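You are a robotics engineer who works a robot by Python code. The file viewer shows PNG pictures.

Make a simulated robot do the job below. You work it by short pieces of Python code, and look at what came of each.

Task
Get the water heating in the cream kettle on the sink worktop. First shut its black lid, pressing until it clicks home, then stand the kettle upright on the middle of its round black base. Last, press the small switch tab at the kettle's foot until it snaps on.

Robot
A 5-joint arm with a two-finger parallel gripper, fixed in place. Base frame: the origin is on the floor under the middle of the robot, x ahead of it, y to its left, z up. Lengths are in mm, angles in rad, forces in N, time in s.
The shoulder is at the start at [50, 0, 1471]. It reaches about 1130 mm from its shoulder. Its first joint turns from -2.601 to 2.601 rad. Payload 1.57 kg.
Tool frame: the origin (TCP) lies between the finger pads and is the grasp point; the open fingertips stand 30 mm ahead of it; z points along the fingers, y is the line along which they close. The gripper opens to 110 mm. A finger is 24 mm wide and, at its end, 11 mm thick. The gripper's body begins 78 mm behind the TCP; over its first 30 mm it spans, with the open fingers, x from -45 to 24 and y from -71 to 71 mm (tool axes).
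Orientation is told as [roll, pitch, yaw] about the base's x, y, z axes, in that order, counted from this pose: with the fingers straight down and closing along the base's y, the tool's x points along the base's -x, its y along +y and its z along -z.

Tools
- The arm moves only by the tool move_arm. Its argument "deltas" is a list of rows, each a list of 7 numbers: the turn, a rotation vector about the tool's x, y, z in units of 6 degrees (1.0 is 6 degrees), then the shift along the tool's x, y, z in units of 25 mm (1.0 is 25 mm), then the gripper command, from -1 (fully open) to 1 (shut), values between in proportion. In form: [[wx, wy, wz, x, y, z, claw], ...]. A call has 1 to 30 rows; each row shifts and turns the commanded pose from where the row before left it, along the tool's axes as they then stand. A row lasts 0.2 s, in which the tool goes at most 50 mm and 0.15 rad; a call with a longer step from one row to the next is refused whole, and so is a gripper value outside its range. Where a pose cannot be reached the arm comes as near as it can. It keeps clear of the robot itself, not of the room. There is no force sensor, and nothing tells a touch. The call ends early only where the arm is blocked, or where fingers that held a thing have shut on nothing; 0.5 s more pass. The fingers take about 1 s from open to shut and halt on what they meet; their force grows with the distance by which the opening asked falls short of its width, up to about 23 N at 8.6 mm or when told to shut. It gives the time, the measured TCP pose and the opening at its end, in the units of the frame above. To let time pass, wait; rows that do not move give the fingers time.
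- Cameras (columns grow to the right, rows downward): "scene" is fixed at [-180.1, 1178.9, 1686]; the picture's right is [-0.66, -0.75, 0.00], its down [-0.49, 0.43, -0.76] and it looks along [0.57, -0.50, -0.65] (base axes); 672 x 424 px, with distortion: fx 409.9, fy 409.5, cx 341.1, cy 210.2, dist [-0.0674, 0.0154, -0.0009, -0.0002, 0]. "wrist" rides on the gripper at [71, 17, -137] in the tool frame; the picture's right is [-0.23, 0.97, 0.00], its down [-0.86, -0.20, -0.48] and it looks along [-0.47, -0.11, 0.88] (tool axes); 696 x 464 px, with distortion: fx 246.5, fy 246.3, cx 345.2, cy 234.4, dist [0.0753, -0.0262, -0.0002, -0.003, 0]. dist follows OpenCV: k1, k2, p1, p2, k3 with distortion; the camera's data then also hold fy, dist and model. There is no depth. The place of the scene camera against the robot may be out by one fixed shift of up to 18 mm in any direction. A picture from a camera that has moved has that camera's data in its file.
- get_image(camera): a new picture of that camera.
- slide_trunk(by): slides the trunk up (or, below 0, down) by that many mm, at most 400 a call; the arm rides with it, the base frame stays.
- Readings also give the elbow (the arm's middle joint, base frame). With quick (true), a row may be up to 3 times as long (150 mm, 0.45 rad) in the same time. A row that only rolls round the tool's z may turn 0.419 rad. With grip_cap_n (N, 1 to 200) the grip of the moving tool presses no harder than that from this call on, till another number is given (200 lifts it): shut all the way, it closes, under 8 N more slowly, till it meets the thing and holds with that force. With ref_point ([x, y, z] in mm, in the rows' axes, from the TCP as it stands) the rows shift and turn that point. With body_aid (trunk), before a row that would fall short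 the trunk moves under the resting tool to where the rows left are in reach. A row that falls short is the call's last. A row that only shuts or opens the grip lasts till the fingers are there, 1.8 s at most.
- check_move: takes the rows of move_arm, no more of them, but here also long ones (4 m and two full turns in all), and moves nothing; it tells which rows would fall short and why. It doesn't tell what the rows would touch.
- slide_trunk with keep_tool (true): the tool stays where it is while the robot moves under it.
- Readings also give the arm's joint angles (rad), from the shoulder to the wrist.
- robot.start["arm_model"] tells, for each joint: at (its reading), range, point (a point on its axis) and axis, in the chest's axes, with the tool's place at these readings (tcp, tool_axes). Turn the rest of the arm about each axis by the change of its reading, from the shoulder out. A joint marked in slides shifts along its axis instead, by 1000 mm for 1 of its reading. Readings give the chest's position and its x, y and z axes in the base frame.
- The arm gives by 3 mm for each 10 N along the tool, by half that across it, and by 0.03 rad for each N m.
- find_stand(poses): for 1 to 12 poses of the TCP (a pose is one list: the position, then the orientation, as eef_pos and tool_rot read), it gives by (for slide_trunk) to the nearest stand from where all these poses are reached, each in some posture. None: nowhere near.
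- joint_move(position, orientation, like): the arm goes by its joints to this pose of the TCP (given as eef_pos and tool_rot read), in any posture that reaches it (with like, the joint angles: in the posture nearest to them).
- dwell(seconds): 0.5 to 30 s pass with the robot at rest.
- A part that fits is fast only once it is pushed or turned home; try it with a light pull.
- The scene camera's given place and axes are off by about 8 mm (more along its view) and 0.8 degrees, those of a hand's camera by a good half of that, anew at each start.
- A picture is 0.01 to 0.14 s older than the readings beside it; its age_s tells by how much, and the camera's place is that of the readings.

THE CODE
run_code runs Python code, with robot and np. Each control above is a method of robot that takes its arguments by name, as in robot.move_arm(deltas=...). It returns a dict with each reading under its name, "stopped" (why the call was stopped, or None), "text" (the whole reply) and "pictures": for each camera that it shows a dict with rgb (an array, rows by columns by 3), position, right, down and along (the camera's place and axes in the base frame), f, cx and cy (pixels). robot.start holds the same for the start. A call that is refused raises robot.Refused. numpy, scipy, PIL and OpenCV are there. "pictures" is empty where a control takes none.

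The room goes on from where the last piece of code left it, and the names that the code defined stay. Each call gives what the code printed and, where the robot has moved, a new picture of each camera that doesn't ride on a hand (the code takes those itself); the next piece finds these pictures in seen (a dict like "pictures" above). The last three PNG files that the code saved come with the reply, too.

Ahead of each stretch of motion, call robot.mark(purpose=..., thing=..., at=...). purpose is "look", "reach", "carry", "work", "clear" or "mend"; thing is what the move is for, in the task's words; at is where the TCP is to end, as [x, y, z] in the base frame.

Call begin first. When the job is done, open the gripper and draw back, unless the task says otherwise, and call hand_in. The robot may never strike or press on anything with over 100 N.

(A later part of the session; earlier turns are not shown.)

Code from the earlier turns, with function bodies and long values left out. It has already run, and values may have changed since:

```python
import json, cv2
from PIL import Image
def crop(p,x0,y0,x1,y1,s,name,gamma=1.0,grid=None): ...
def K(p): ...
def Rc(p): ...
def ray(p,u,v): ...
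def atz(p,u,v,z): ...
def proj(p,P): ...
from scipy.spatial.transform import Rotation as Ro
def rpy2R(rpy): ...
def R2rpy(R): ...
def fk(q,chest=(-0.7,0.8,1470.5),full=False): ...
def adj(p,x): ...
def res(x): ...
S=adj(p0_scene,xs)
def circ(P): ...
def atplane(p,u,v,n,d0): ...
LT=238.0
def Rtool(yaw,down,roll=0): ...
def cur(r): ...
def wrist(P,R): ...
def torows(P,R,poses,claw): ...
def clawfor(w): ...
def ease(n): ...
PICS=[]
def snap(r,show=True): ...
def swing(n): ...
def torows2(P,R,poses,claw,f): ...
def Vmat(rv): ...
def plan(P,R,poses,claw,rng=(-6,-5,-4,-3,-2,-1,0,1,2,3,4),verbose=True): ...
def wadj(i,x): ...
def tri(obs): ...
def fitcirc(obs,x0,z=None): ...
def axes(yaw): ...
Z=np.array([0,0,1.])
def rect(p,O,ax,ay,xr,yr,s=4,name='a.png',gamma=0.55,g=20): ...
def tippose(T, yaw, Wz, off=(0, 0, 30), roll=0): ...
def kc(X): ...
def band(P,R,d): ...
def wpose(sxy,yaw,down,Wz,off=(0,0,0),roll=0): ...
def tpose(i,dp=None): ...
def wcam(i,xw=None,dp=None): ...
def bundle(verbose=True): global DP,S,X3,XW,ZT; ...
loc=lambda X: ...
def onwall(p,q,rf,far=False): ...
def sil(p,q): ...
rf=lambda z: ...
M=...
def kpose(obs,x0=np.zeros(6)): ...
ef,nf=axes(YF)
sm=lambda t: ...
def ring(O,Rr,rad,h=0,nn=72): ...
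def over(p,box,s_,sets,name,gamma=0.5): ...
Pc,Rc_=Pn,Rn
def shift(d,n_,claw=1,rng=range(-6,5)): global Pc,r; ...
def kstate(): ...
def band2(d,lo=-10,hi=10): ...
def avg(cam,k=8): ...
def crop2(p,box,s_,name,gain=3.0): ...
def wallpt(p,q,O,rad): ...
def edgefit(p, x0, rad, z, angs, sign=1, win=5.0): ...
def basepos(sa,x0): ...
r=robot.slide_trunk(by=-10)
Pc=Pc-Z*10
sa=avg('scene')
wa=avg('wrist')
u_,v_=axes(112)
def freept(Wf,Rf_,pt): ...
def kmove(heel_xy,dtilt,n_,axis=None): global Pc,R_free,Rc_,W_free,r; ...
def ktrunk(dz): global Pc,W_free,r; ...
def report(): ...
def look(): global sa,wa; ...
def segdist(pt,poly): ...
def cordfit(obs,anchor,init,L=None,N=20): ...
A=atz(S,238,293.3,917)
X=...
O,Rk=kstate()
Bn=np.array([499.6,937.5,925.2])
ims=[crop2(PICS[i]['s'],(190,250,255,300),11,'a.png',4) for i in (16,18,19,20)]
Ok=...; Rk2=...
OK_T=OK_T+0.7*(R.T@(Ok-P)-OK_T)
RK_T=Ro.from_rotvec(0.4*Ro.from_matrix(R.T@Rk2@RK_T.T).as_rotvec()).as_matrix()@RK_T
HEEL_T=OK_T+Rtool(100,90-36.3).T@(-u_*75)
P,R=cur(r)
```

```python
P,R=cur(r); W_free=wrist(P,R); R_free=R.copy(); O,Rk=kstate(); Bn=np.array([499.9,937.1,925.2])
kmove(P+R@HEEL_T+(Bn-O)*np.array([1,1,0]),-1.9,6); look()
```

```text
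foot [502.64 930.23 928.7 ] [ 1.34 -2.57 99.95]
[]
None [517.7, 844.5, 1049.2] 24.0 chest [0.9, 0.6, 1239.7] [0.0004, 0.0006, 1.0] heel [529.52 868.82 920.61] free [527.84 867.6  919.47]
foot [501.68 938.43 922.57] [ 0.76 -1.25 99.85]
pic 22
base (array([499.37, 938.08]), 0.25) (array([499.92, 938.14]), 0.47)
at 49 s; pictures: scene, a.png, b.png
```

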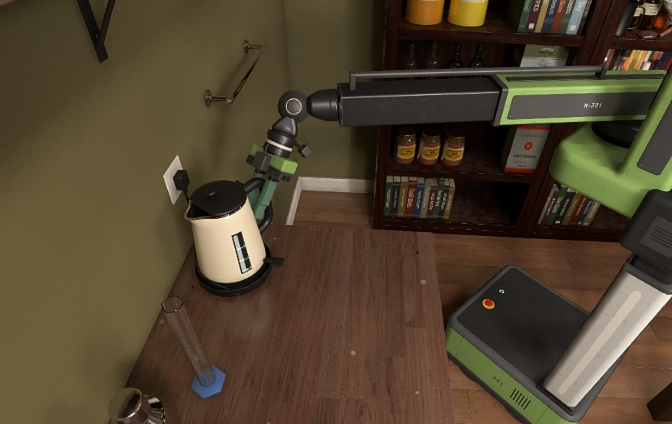

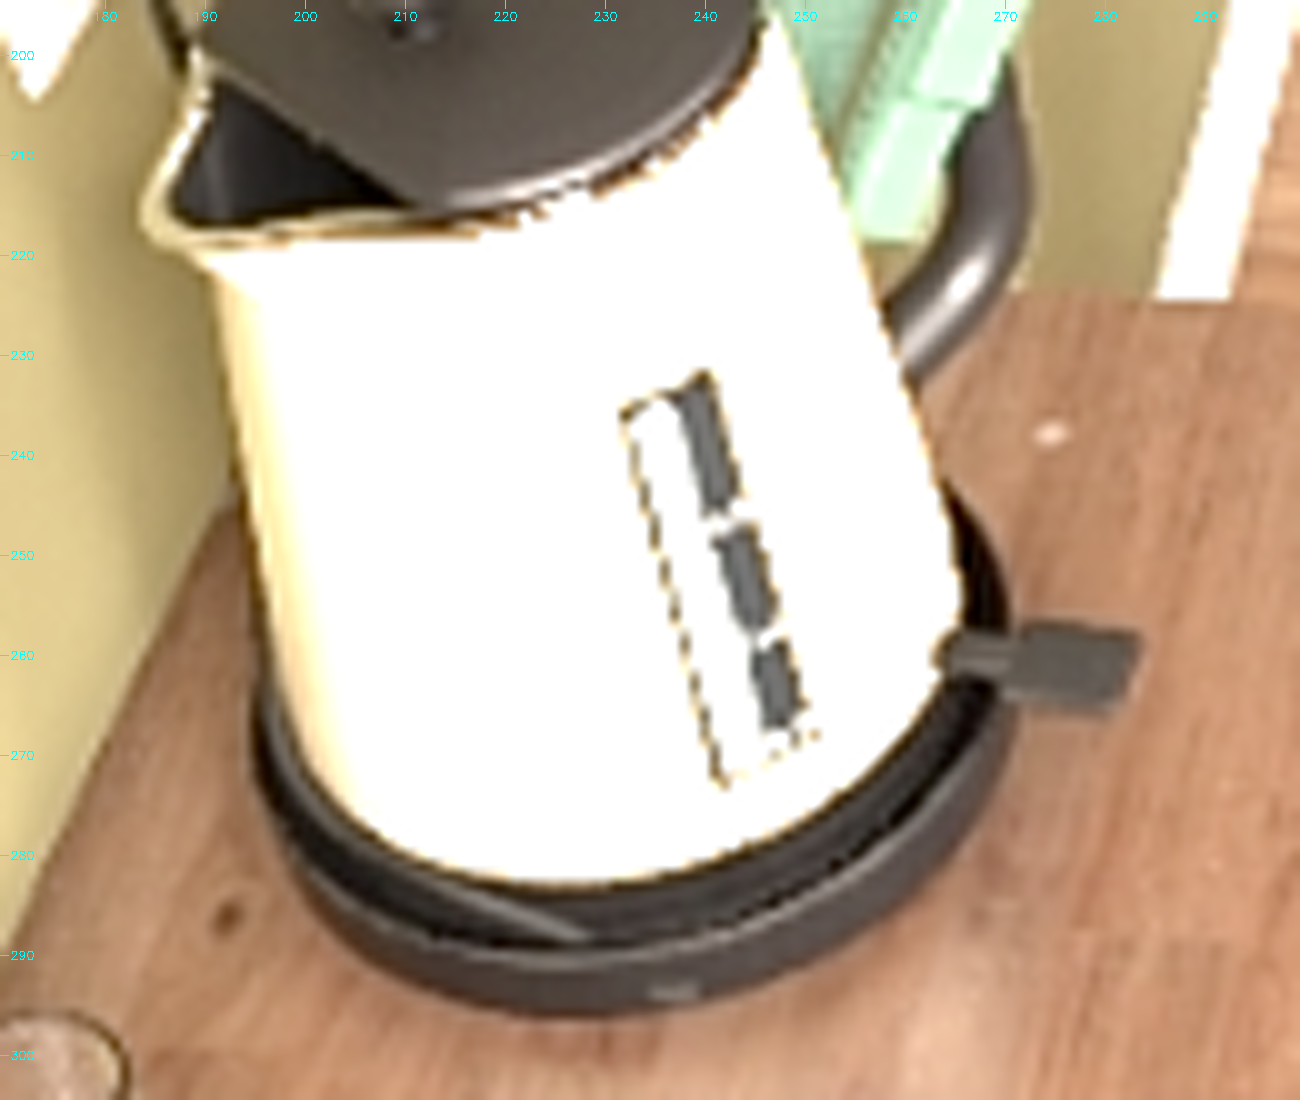

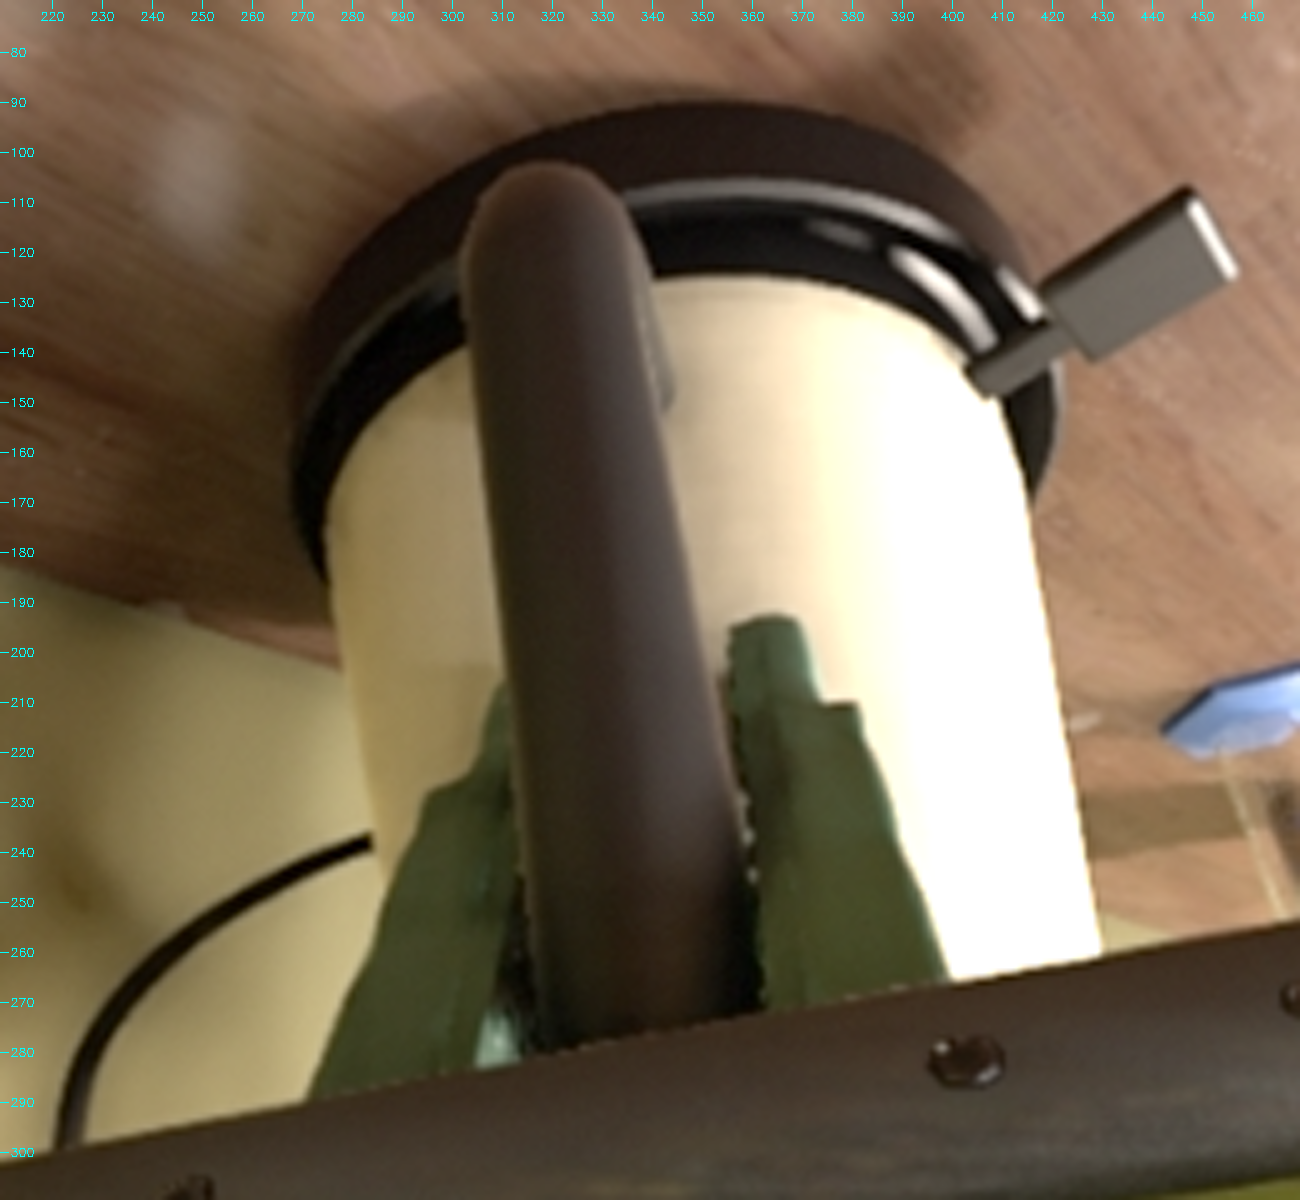

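```python
P,R=cur(r)
robot.mark(purpose='clear',thing='handle of the cream kettle',at=[float(v) for v in P])
D=Ro.from_rotvec(nf*np.radians(2.4)).as_matrix(); Wc=wrist(Pc,Rc_)+ef*2; Rn=D@Rc_; Pn=Wc+Rn[:,2]*LT
Rh=Ro.from_rotvec(nf*np.radians(1.2)).as_matrix()@Rc_
rows=torows(Pc,Rc_,[((Pc+Pn)/2,Rh),(Pn,Rn)],1)+[[0,0,0,0,0,0,clawfor(50)]]
print(robot.check_move(deltas=rows)['text'])
r=robot.move_arm(deltas=rows); Pc,Rc_=Pn,Rn; print(r['text']); look()
crop(sa,160,150,310,305,7,'c.png',0.6,10)
```

```text
every row is in reach
t: 50.0
eef_pos: [517.4, 839.1, 1047.6]
tool_rot: [-0.001, -0.608, 1.747]
width: 49.9
joint angles: [-0.963, 0.0, 0.0, 0.34, 0.457, -1.152, -0.883]
elbow: [483.0, 625.4, 1240.9]
joints allow a turn about the tool's z of: [3.84, -2.094]
trunk travel left (down, up): [-736.0, 234.0]
chest position: [-0.3, -0.8, 1242.3]
chest axes: [[1.0, 0.0, 0.0001], [0.0, 1.0, -0.0002], [-0.0001, 0.0002, 1.0]]
pic 23
base (array([499.35, 938.08]), 0.29) (array([498.81, 937.78]), 0.44)
at 50 s; pictures: scene, a.png, b.png, c.png
```

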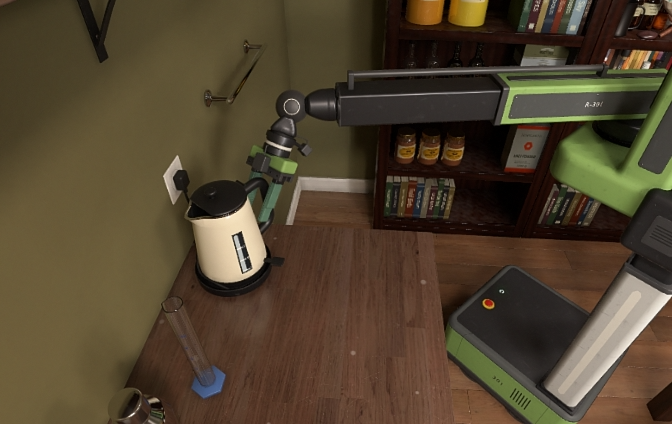

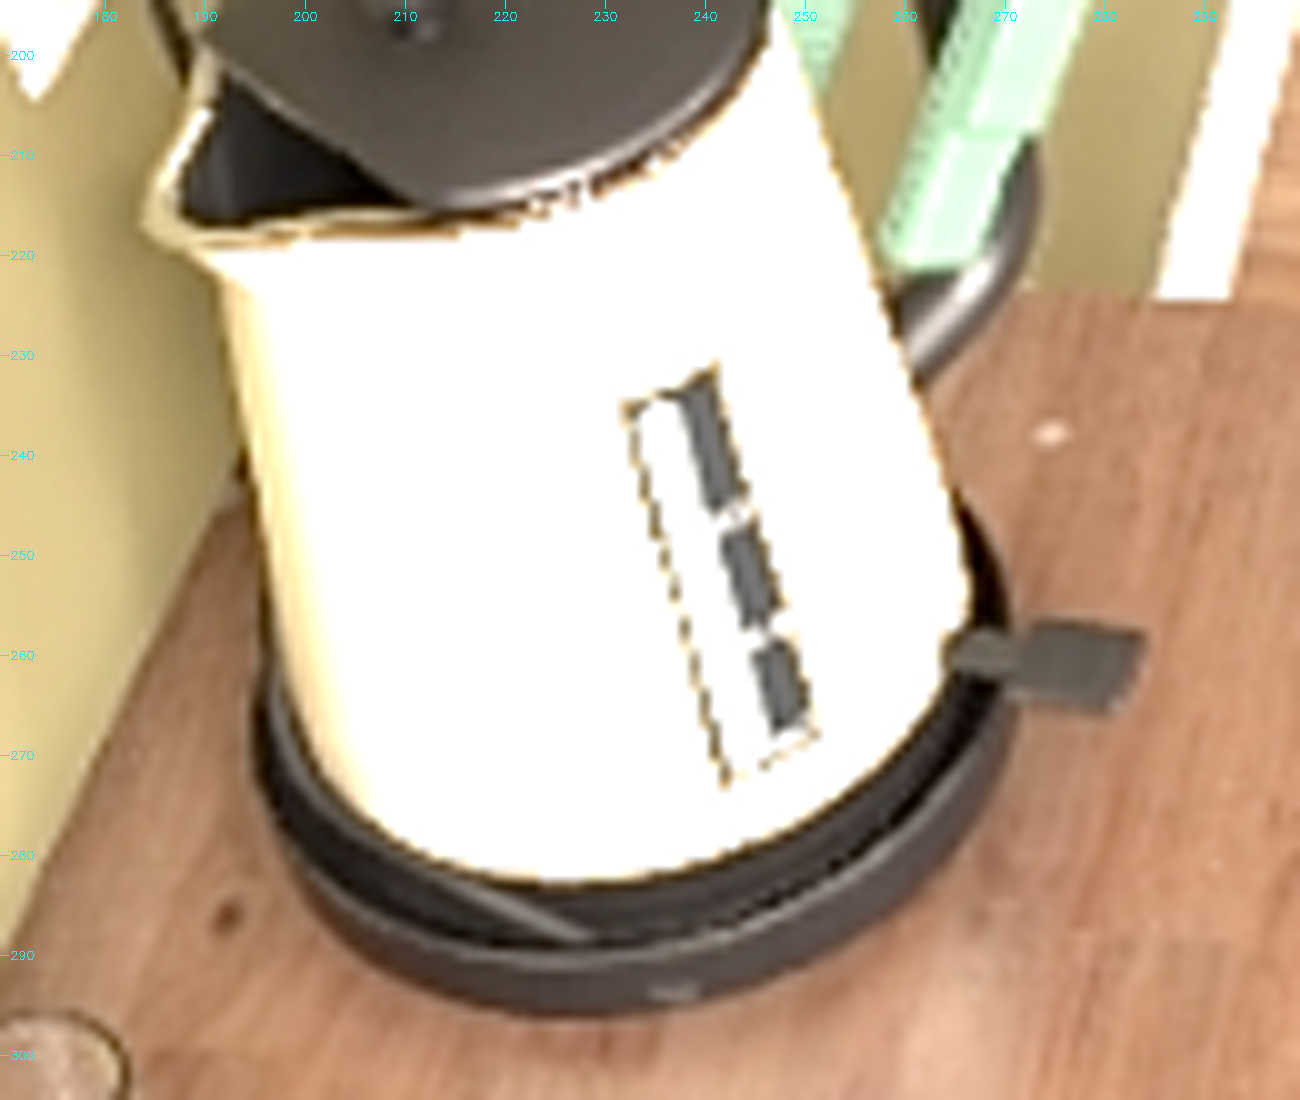

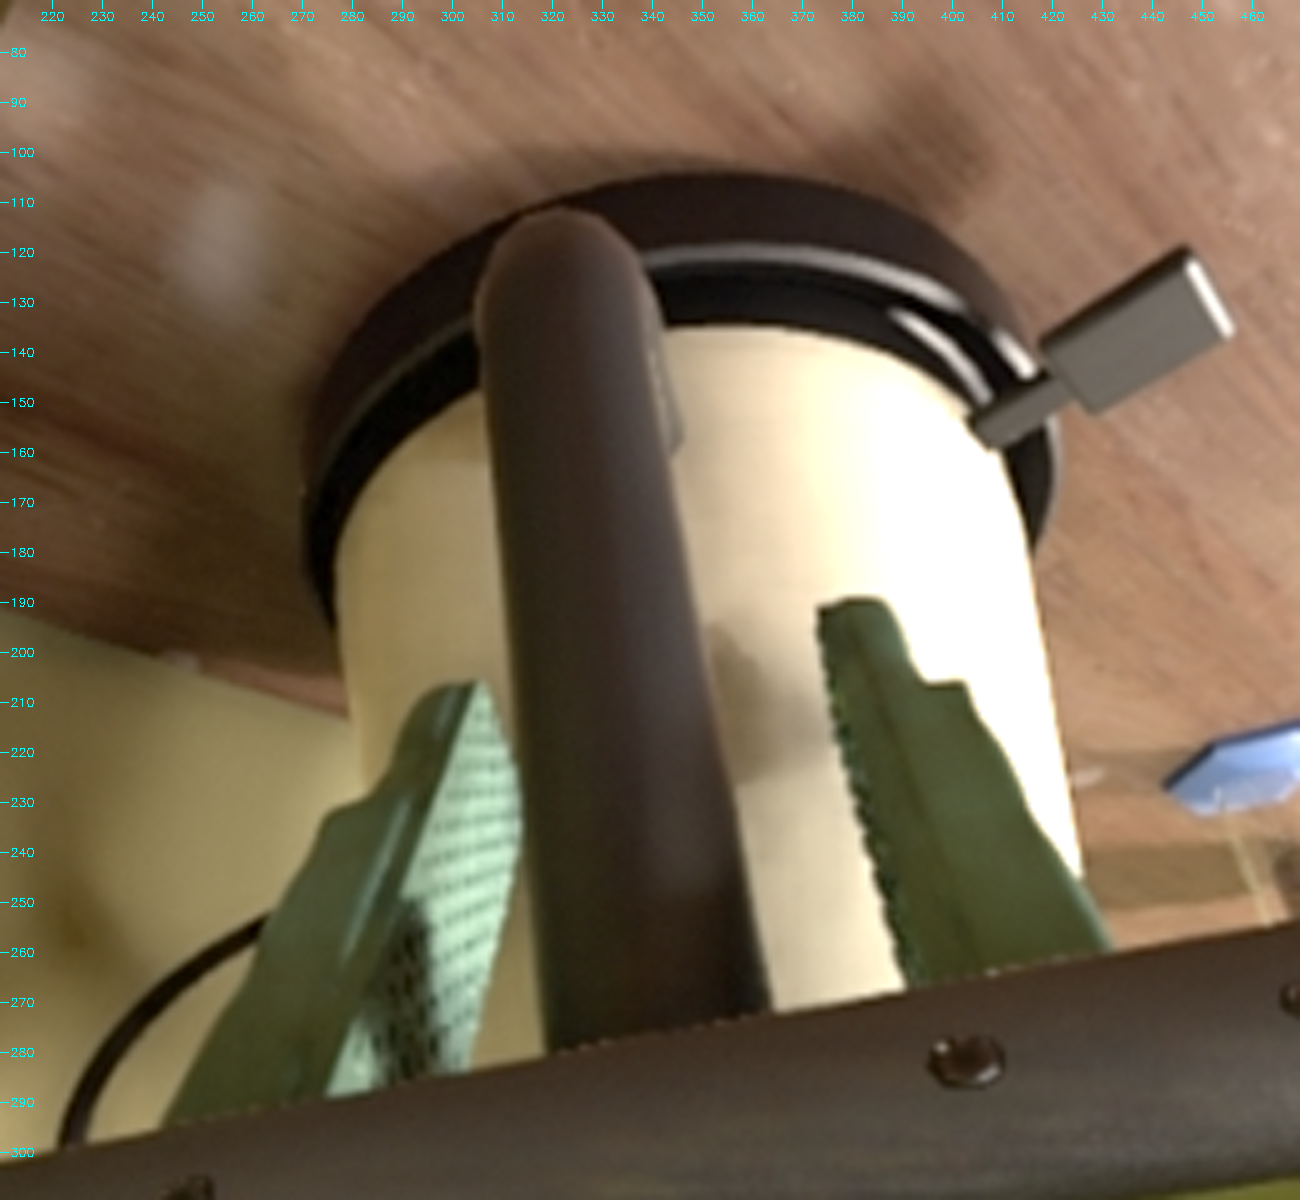

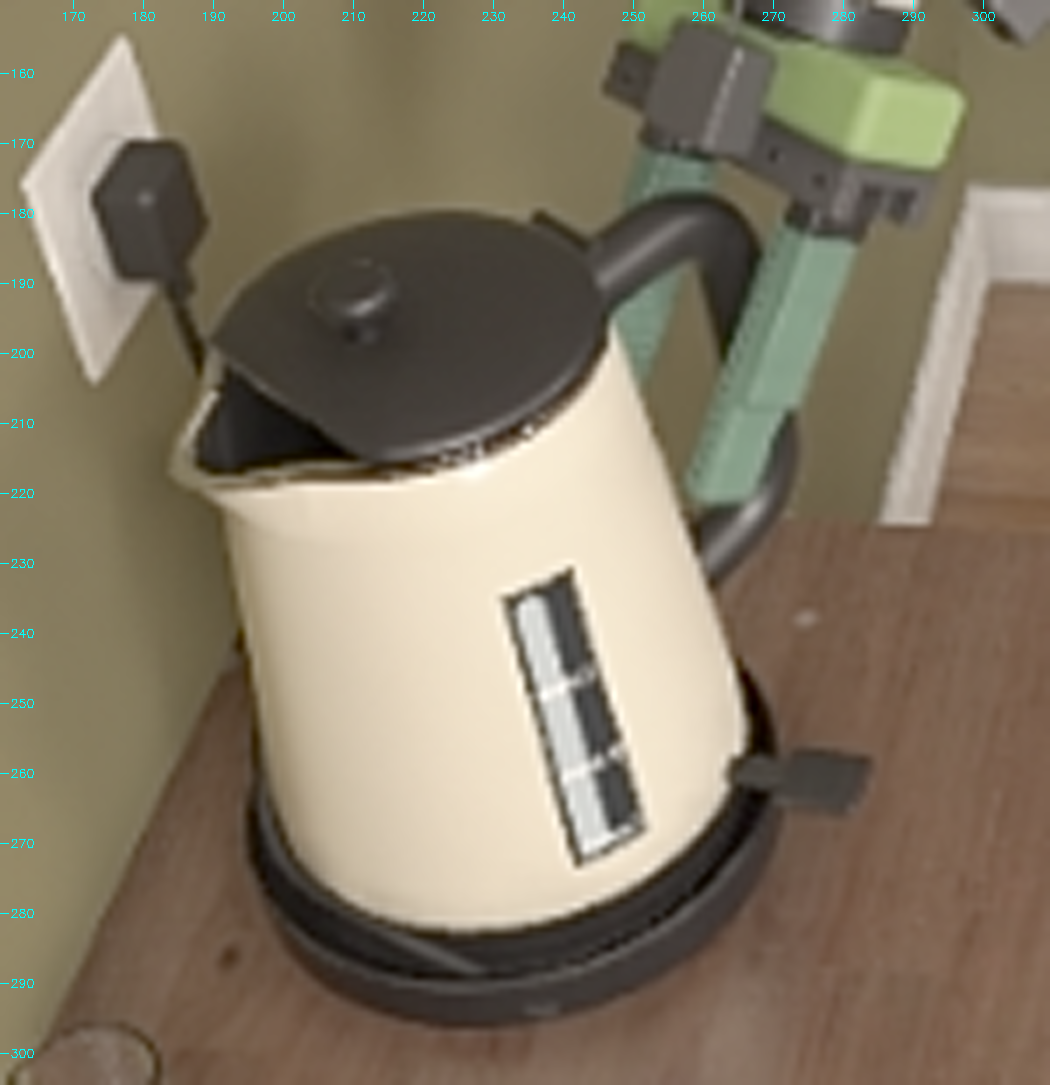

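```python
W23=wcam(23)
so=dict(knob=(210.7,190.3),spout=(185,216.5),wa=(231.3,234.7),wb=(241.2,230.7),wc=(242,273.2),wd=(251.8,268),t1=(273,256.5),t2=(284,257.7),t3=(281.5,264.8))
wo=dict(t1=(418,139.5),t2=(446.7,119.5),t3=(456.5,135.3),t4=(428.2,152.5))
Ok,Rk=kpose([(S,so),(W23,wo)],np.r_[0,0,-.1,345,-25,15]); print(Ok,Ro.from_matrix(Rk).as_euler('xyz',degrees=True))
for k in ['t1','t2','t3']: print(k,tri([(S,so[k]),(W23,wo[k])]),Ok+Rk@M[k])
TAB=np.mean([Ok+Rk@M[k] for k in wo],0); v=TAB-Ok; print(TAB,np.linalg.norm(v[:2]),np.degrees(np.arctan2(v[1],v[0])))
Bn=np.array([499.3,938.0,925.2])
cb=[(S,[(203,274.5),(210,280),(220,282.7),(230,282.6),(240,280.5),(250,275.5),(258,269)]),(W23,[(345,134.2),(365,134.7),(385,140),(398,149),(300,153),(288,163),(280,174)])]
print('cream lower edge',fitcirc(cb,[499,938,76,935]))
print('start',fitcirc([(S,[(282,399),(292,408),(302,412),(312,413),(323,411.5),(335,405.5),(344,397)]),(wcam(1),[(467,162),(480,145),(500,129),(520,119.5)]),(wcam(6),[(360,185.7),(375,187),(395,195.5),(325,198.5),(315,209)])],[156,961,76,920]))
```

```text
res [-0.5 -0.2  1.1  0.1  0.3 -0.6 -0.4  0.1  0.5  0.7  0.5  0.9  0.4 -0.2
  0.6  0.   0.5 -0.2  0.4  0.3  0.5  0.7 -0.8  0.1 -0.9 -0.5]
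[501.15 934.68 921.23] [ 2.16 -0.63 99.76]
t1 [434.22 864.15 947.94] [433.88 863.61 948.61]
t2 [414.11 846.22 947.76] [413.26 845.89 948.3 ]
t3 [398.66 863.8  948.99] [399.07 863.13 948.98]
[416.51 863.53 948.37] 110.56692794246575 -139.95115667751594
cream lower edge (array([502.52, 936.32,  77.86, 939.74]), np.float64(2.135772168150666))
start (array([156.98, 960.82,  78.59, 924.54]), np.float64(1.7755909425179084))
at 50 s; pictures: none, as the robot has not moved
```

```python
from scipy.interpolate import CubicSpline
KC2=np.array([501.5,935.3,0]); P,R=cur(r); Wz=wrist(P,R)[2]; T0=P+R[:,2]*30
pol=lambda a,rr: KC2+axes(a)[0]*rr
Rt=Rtool(45,70); edge=np.r_[TAB[:2],0]+axes(-140)[0]*3; Tend=edge-Rt@np.array([11,0,0])
kn=np.array([np.r_[T0[:2],100.1,55.2],np.r_[pol(-80.3,120)[:2],100,55.5],np.r_[pol(-83,160)[:2],96,57],np.r_[pol(-97,174)[:2],82,61],np.r_[pol(-114,160)[:2],66,65],np.r_[pol(-130,132)[:2],53,68],np.r_[Tend[:2],45,70]])
cs_=CubicSpline(np.linspace(0,1,len(kn)),kn); ps=[]; cl=[]
for t in ease(17):
    x,y,yw,dn=cs_(t); ps.append(wpose(np.array([x,y]),yw,dn,Wz,(0,0,30))); cl.append(clawfor(50) if t<0.42 else 1)
# clearance of the fingers to the handle bar and wall
HB=pol(-80.2,125)
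for (p,Rr),c_ in zip(ps,cl):
    pts=np.array([p+Rr@[x,y,z] for x in(-12,12) for y in(-40,-25,25,40) for z in range(-78,31,6)])
    print(round(np.linalg.norm((pts-HB)[:,:2],axis=1).min()-12,1),round(np.linalg.norm((pts-KC2)[:,:2],axis=1).min()-72,1),round(c_,1),end=' | ')
robot.mark(purpose='reach',thing='switch tab at the kettle\'s foot',at=[float(v) for v in np.r_[edge[:2],TAB[2]]-Rt@np.array([11,0,30])])
rows=plan(P,R,ps,cl)
if rows:
    r=robot.move_arm(deltas=rows); print(r['text']); w,sc=snap(r); Pc,Rc_=ps[-1]
    P,R=cur(r); print('edge',P+R@[11,0,30],edge); crop(sc,160,150,340,305,6,'a.png',0.6,10)
```

```text
10.9 8.1 0.1 | 10.7 17.5 0.1 | 11.9 30.6 0.1 | 12.8 46.5 0.1 | 14.1 62.7 0.1 | 18.8 77.1 0.1 | 23.7 87.3 0.1 | 29.9 92.5 1 | 34.1 91.9 1 | 37.9 86.1 1 | 43.1 77.1 1 | 48.8 65.7 1 | 54.1 54.0 1 | 58.6 43.1 1 | 61.5 33.9 1 | 62.7 26.6 1 | 62.5 21.5 1 | ok dz [-2, -1, 0, 1, 2]
t: 54.0
eef_pos: [413.7, 861.4, 1018.7]
tool_rot: [-0.003, -0.349, 0.787]
width: 0.0
joint angles: [-1.206, 0.0, 0.0, 0.342, -0.148, -1.255, 0.443]
elbow: [321.5, 712.4, 1242.6]
joints allow a turn about the tool's z of: [2.443, -3.316]
trunk travel left (down, up): [-736.0, 234.0]
chest position: [-0.4, -0.9, 1242.2]
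chest axes: [[1.0, 0.0, 0.0002], [0.0, 1.0, 0.0], [-0.0002, 0.0, 1.0]]
pic 24
edge [413.71 861.28 986.75] [414.21 861.61   0.  ]
at 54 s; pictures: scene, w.png, a.png
```

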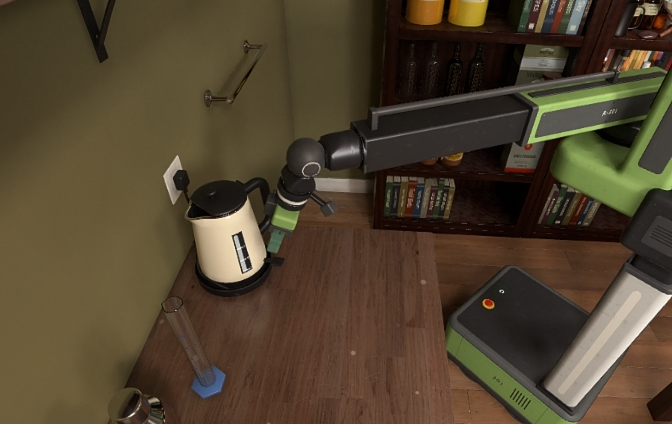

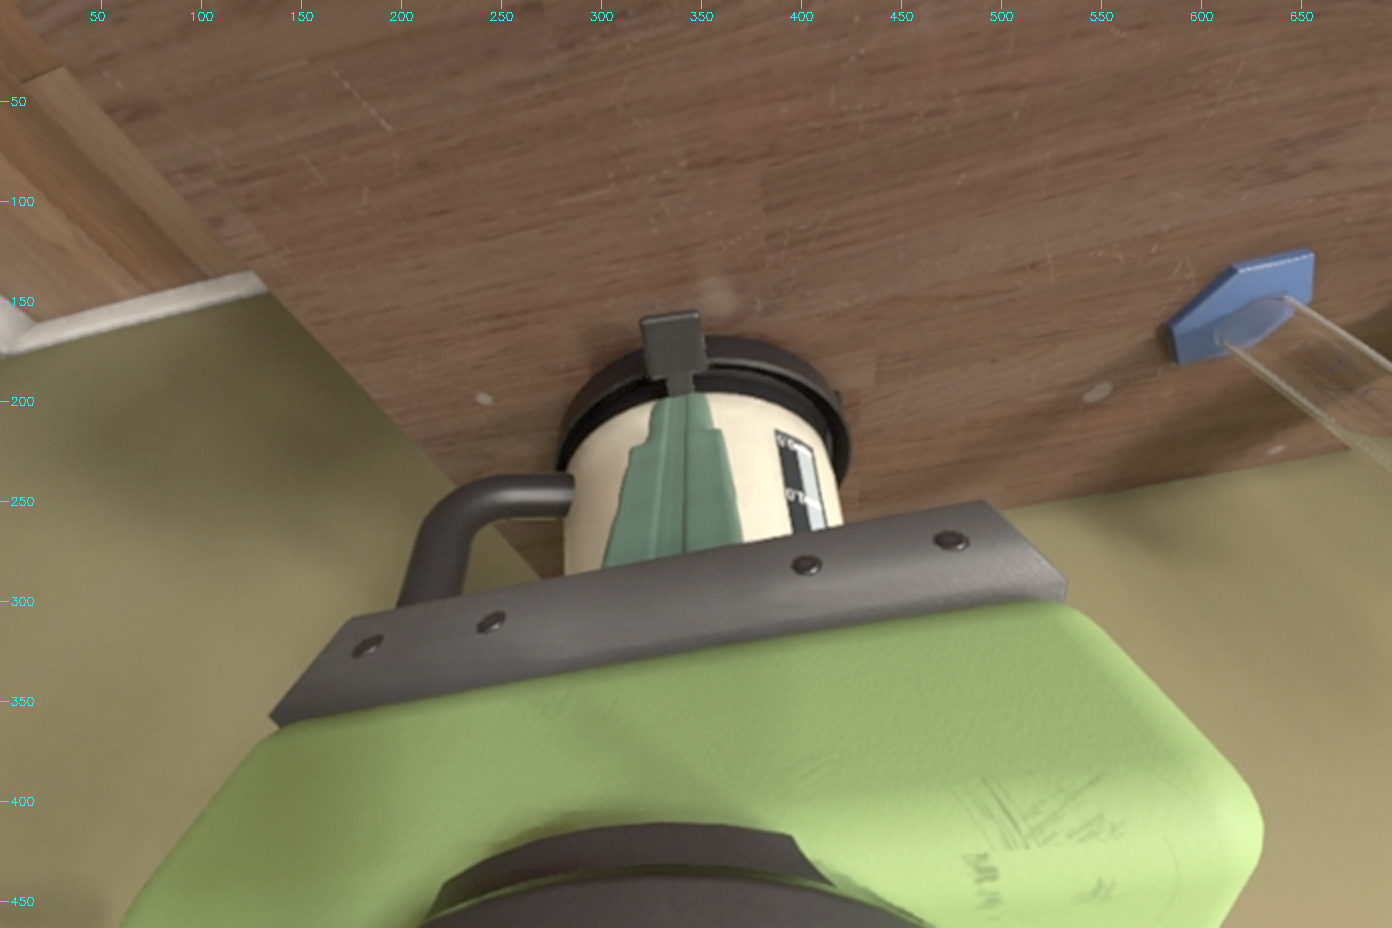

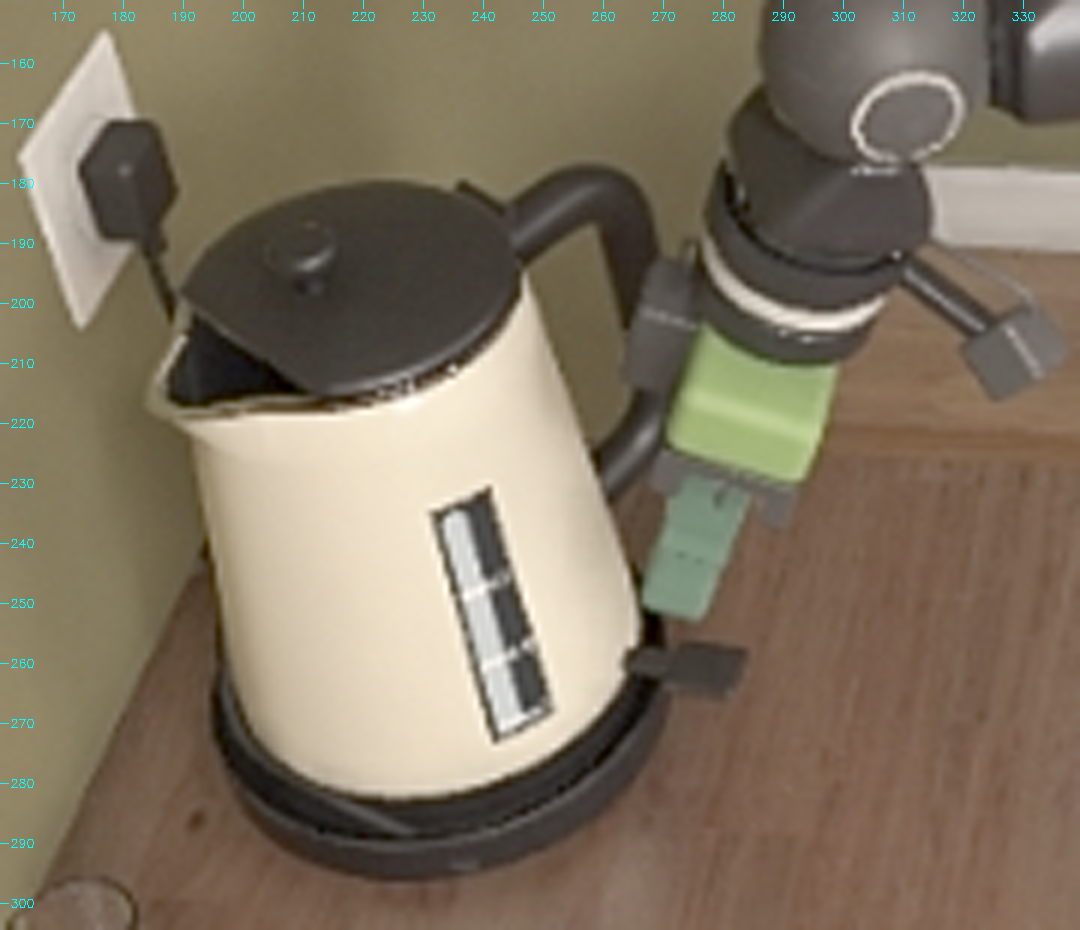

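```python
W24=wcam(24); s_off=avg('scene'); w_off=avg('wrist')
print([atz(W24,*q,948.3) for q in [(320,159.5),(349,155.5),(352.5,184),(324,188)]])
robot.mark(purpose='work',thing='switch tab at the kettle\'s foot',at=[float(v) for v in P-Z*48])
r=robot.slide_trunk(by=-47); print(r['text']); P,R=cur(r); print('edge',P+R@[11,0,30])
def look2():
    global sa,wa
    snap(r,False); sa=avg('scene'); wa=avg('wrist')
    a=crop(s_off,180,170,305,305,6,'a.png',0.55,10); b=crop(sa,180,170,305,305,6,'a.png',0.55,10); Image.fromarray(np.hstack([a,b])).save('a.png')
    a=crop(w_off,265,140,445,290,4,'b.png',0.55,10); b=crop(wa,265,140,445,290,4,'b.png',0.55,10); Image.fromarray(np.hstack([a,b])).save('b.png')
look2()
```

```text
[array([413.71, 845.65, 948.3 ]), array([398.84, 864.01, 948.3 ]), array([420.52, 882.06, 948.3 ]), array([436.88, 862.12, 948.3 ])]
t: 55.2
eef_pos: [413.3, 862.7, 972.6]
tool_rot: [-0.003, -0.355, 0.789]
width: 0.0
joint angles: [-1.208, 0.0, 0.0, 0.34, -0.15, -1.248, 0.445]
elbow: [319.8, 710.7, 1194.6]
trunk travel left (down, up): [-689.0, 281.0]
chest position: [-1.1, -1.2, 1194.6]
chest axes: [[1.0, 0.0, 0.0007], [0.0, 1.0, 0.0009], [-0.0007, -0.0009, 1.0]]
edge [413.44 862.72 940.65]
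pic 25
at 55 s; pictures: scene, a.png, b.png
```

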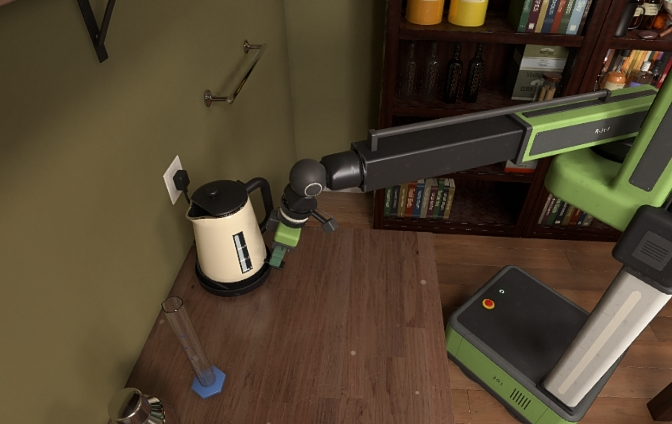

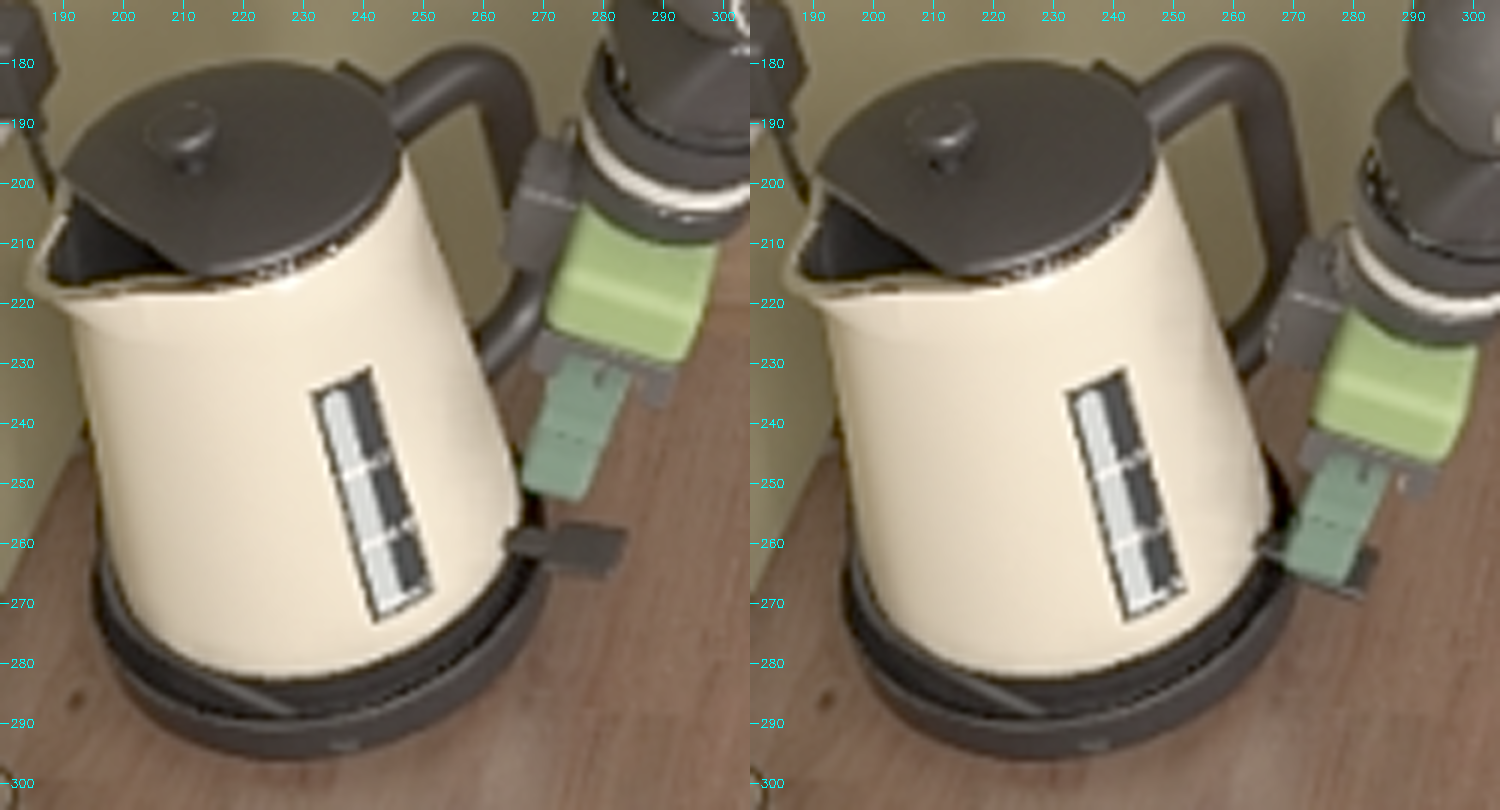

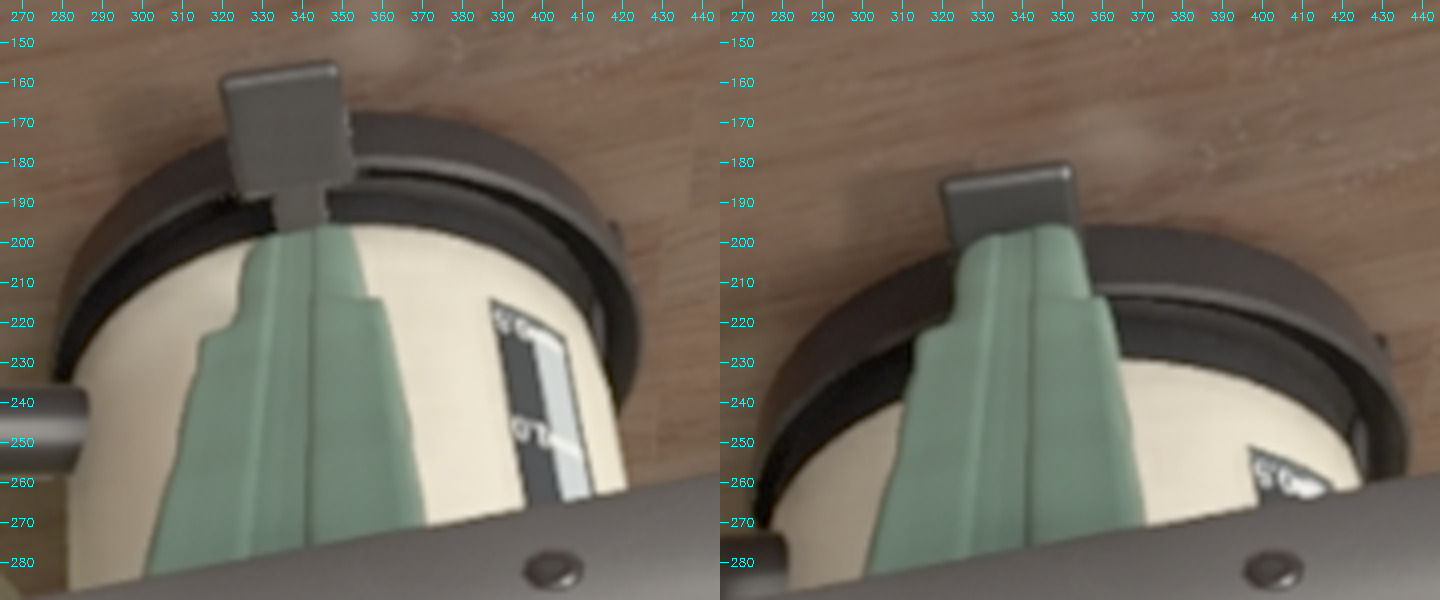

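```python
def reg(p,q,box):
    x0,y0,x1,y1=box; a=np.array(p['rgb'],np.float32).mean(2); b=np.array(q['rgb'],np.float32).mean(2)
    Wm=np.array([[1,0,x0],[0,1,y0]],np.float32)
    cc,Wm=cv2.findTransformECC(a[y0:y1,x0:x1],b,Wm,cv2.MOTION_TRANSLATION,(3,100,1e-6),None,3); return Wm[:,2]-[x0,y0]
BOX=dict(spout=(182,206,215,224),window=(228,228,256,276),lid=(205,176,245,192),base=(205,288,250,300))
print({k:reg(s_off,sa,b) for k,b in BOX.items()})
print('tab corners',tri([(S,(284,261.3)),(wcam(25),(320.3,185))]),tri([(S,(281.5,268.6)),(wcam(25),(352.3,181.5))]))
s_p1,w_p1=sa,wa
if np.linalg.norm(reg(s_off,sa,BOX['spout']))<0.8:
    r=robot.slide_trunk(by=-2); print(r['text']); P,R=cur(r); print('edge',P+R@[11,0,30]); look2()
    print({k:reg(s_off,sa,b) for k,b in BOX.items()},'tab',reg(s_p1,sa,(276,264,287,272)))
```

```text
{'spout': array([ 0.62, -0.45]), 'window': array([ 0.48, -0.16]), 'lid': array([ 0.78, -0.34]), 'base': array([0.  , 0.08])}
tab corners [415.43 847.37 934.47] [400.   865.26 935.69]
t: 56.0
eef_pos: [413.7, 861.9, 970.2]
tool_rot: [-0.003, -0.355, 0.789]
width: 0.0
joint angles: [-1.208, 0.0, 0.0, 0.34, -0.152, -1.25, 0.445]
elbow: [318.7, 711.1, 1193.3]
trunk travel left (down, up): [-687.0, 283.0]
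chest position: [-0.7, -0.2, 1193.3]
chest axes: [[1.0, 0.0, 0.0008], [0.0, 1.0, 0.0011], [-0.0008, -0.0011, 1.0]]
edge [413.84 861.92 938.25]
pic 26
{'spout': array([ 3.38, -1.32]), 'window': array([ 1.77, -0.46]), 'lid': array([ 3.04, -1.08]), 'base': array([0.03, 0.05])} tab [0.38 0.38]
at 56 s; pictures: scene, a.png, b.png
```

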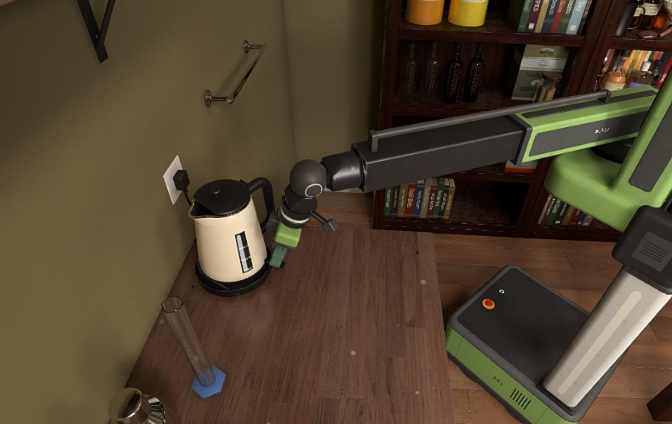

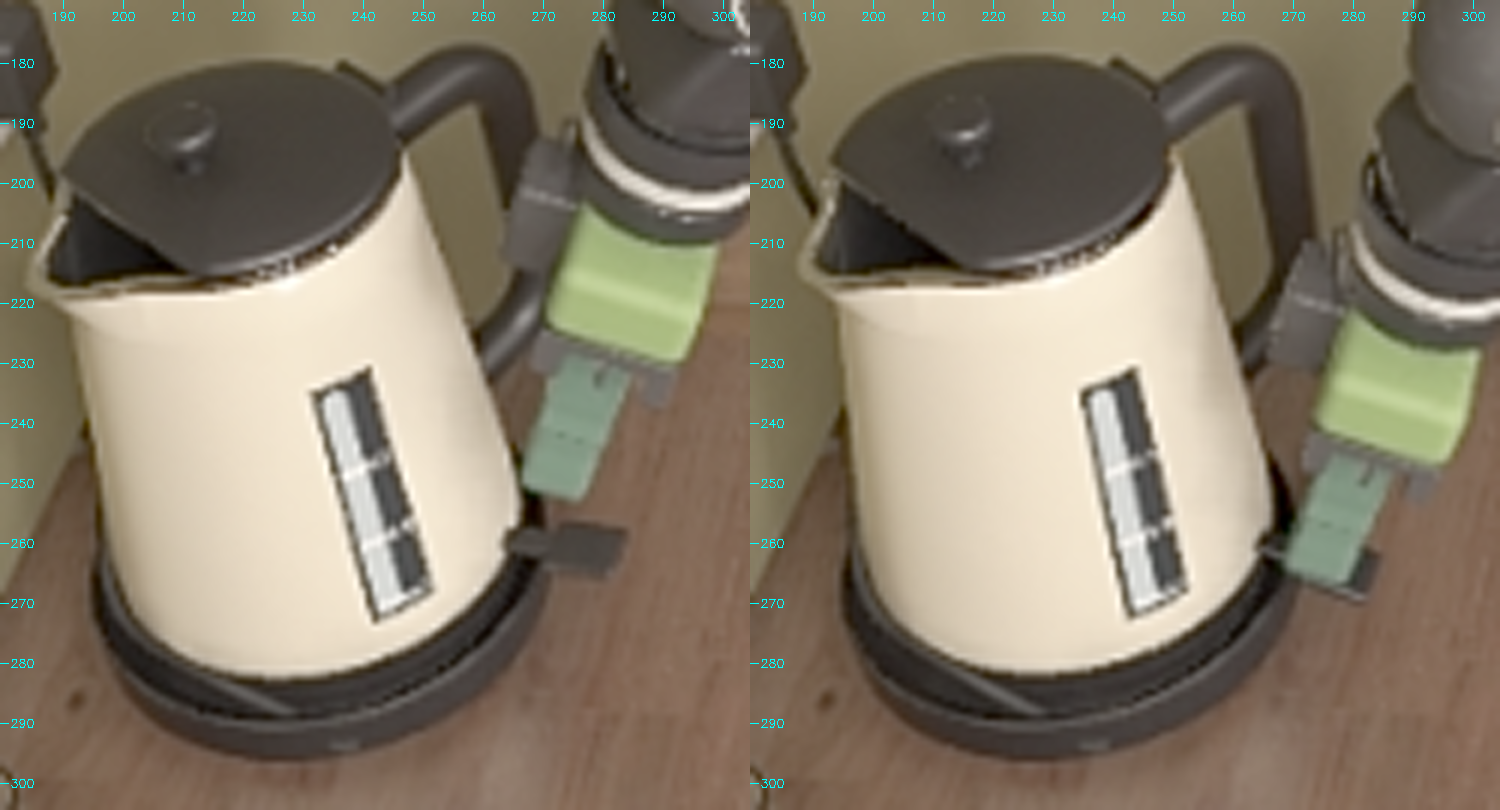

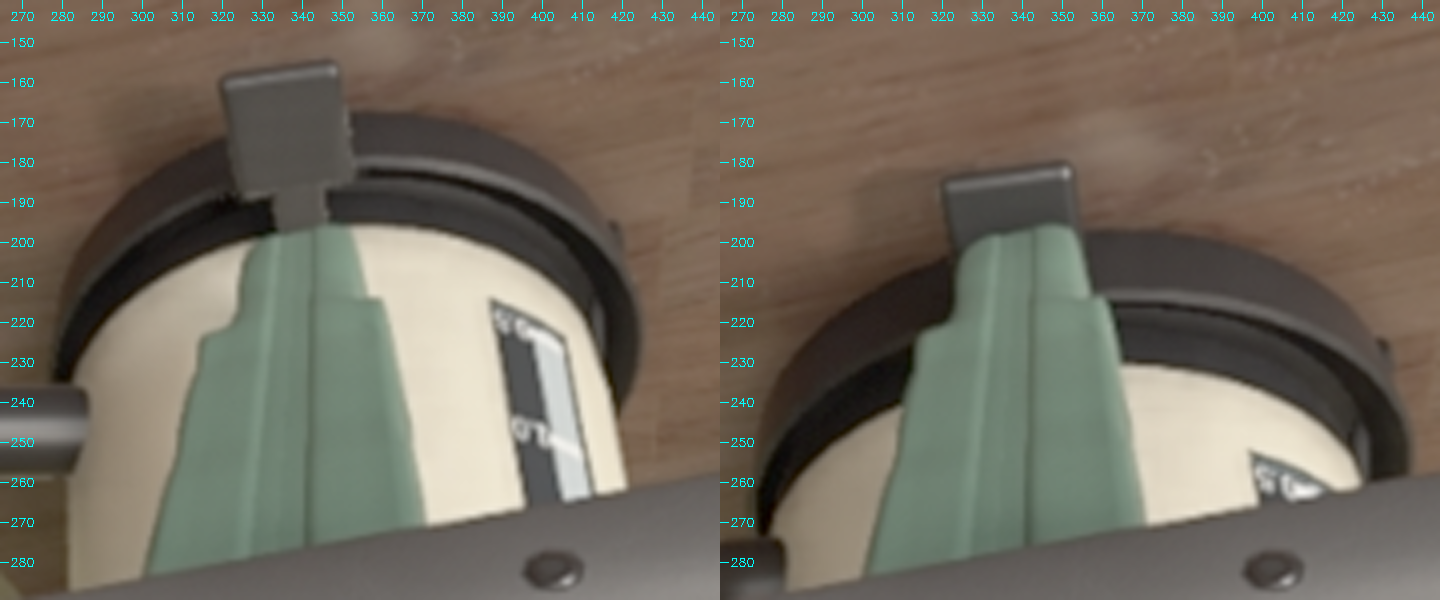

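```python
robot.mark(purpose='clear',thing='switch tab at the kettle\'s foot',at=[float(v) for v in P+Z*49])
r=robot.slide_trunk(by=49); print(r['text']); P,R=cur(r); look2()
print({k:reg(s_off,sa,b) for k,b in BOX.items()})
a=crop2(s_off,(250,240,295,280),16,'c.png',2); b=crop2(sa,(250,240,295,280),16,'c.png',2); Image.fromarray(np.hstack([a,b])).save('c.png')
```

```text
t: 57.2
eef_pos: [413.9, 862.0, 1017.8]
tool_rot: [0.0, -0.349, 0.788]
width: 0.0
joint angles: [-1.206, 0.0, 0.0, 0.342, -0.148, -1.253, 0.443]
elbow: [320.3, 709.8, 1243.0]
trunk travel left (down, up): [-736.0, 234.0]
chest position: [-1.6, -0.6, 1241.9]
chest axes: [[1.0, 0.0, 0.0002], [0.0, 1.0, -0.0001], [-0.0002, 0.0001, 1.0]]
pic 27
{'spout': array([ 0.03, -0.03]), 'window': array([ 0.05, -0.02]), 'lid': array([ 0.05, -0.01]), 'base': array([0.04, 0.06])}
at 57 s; pictures: scene, a.png, b.png, c.png
```

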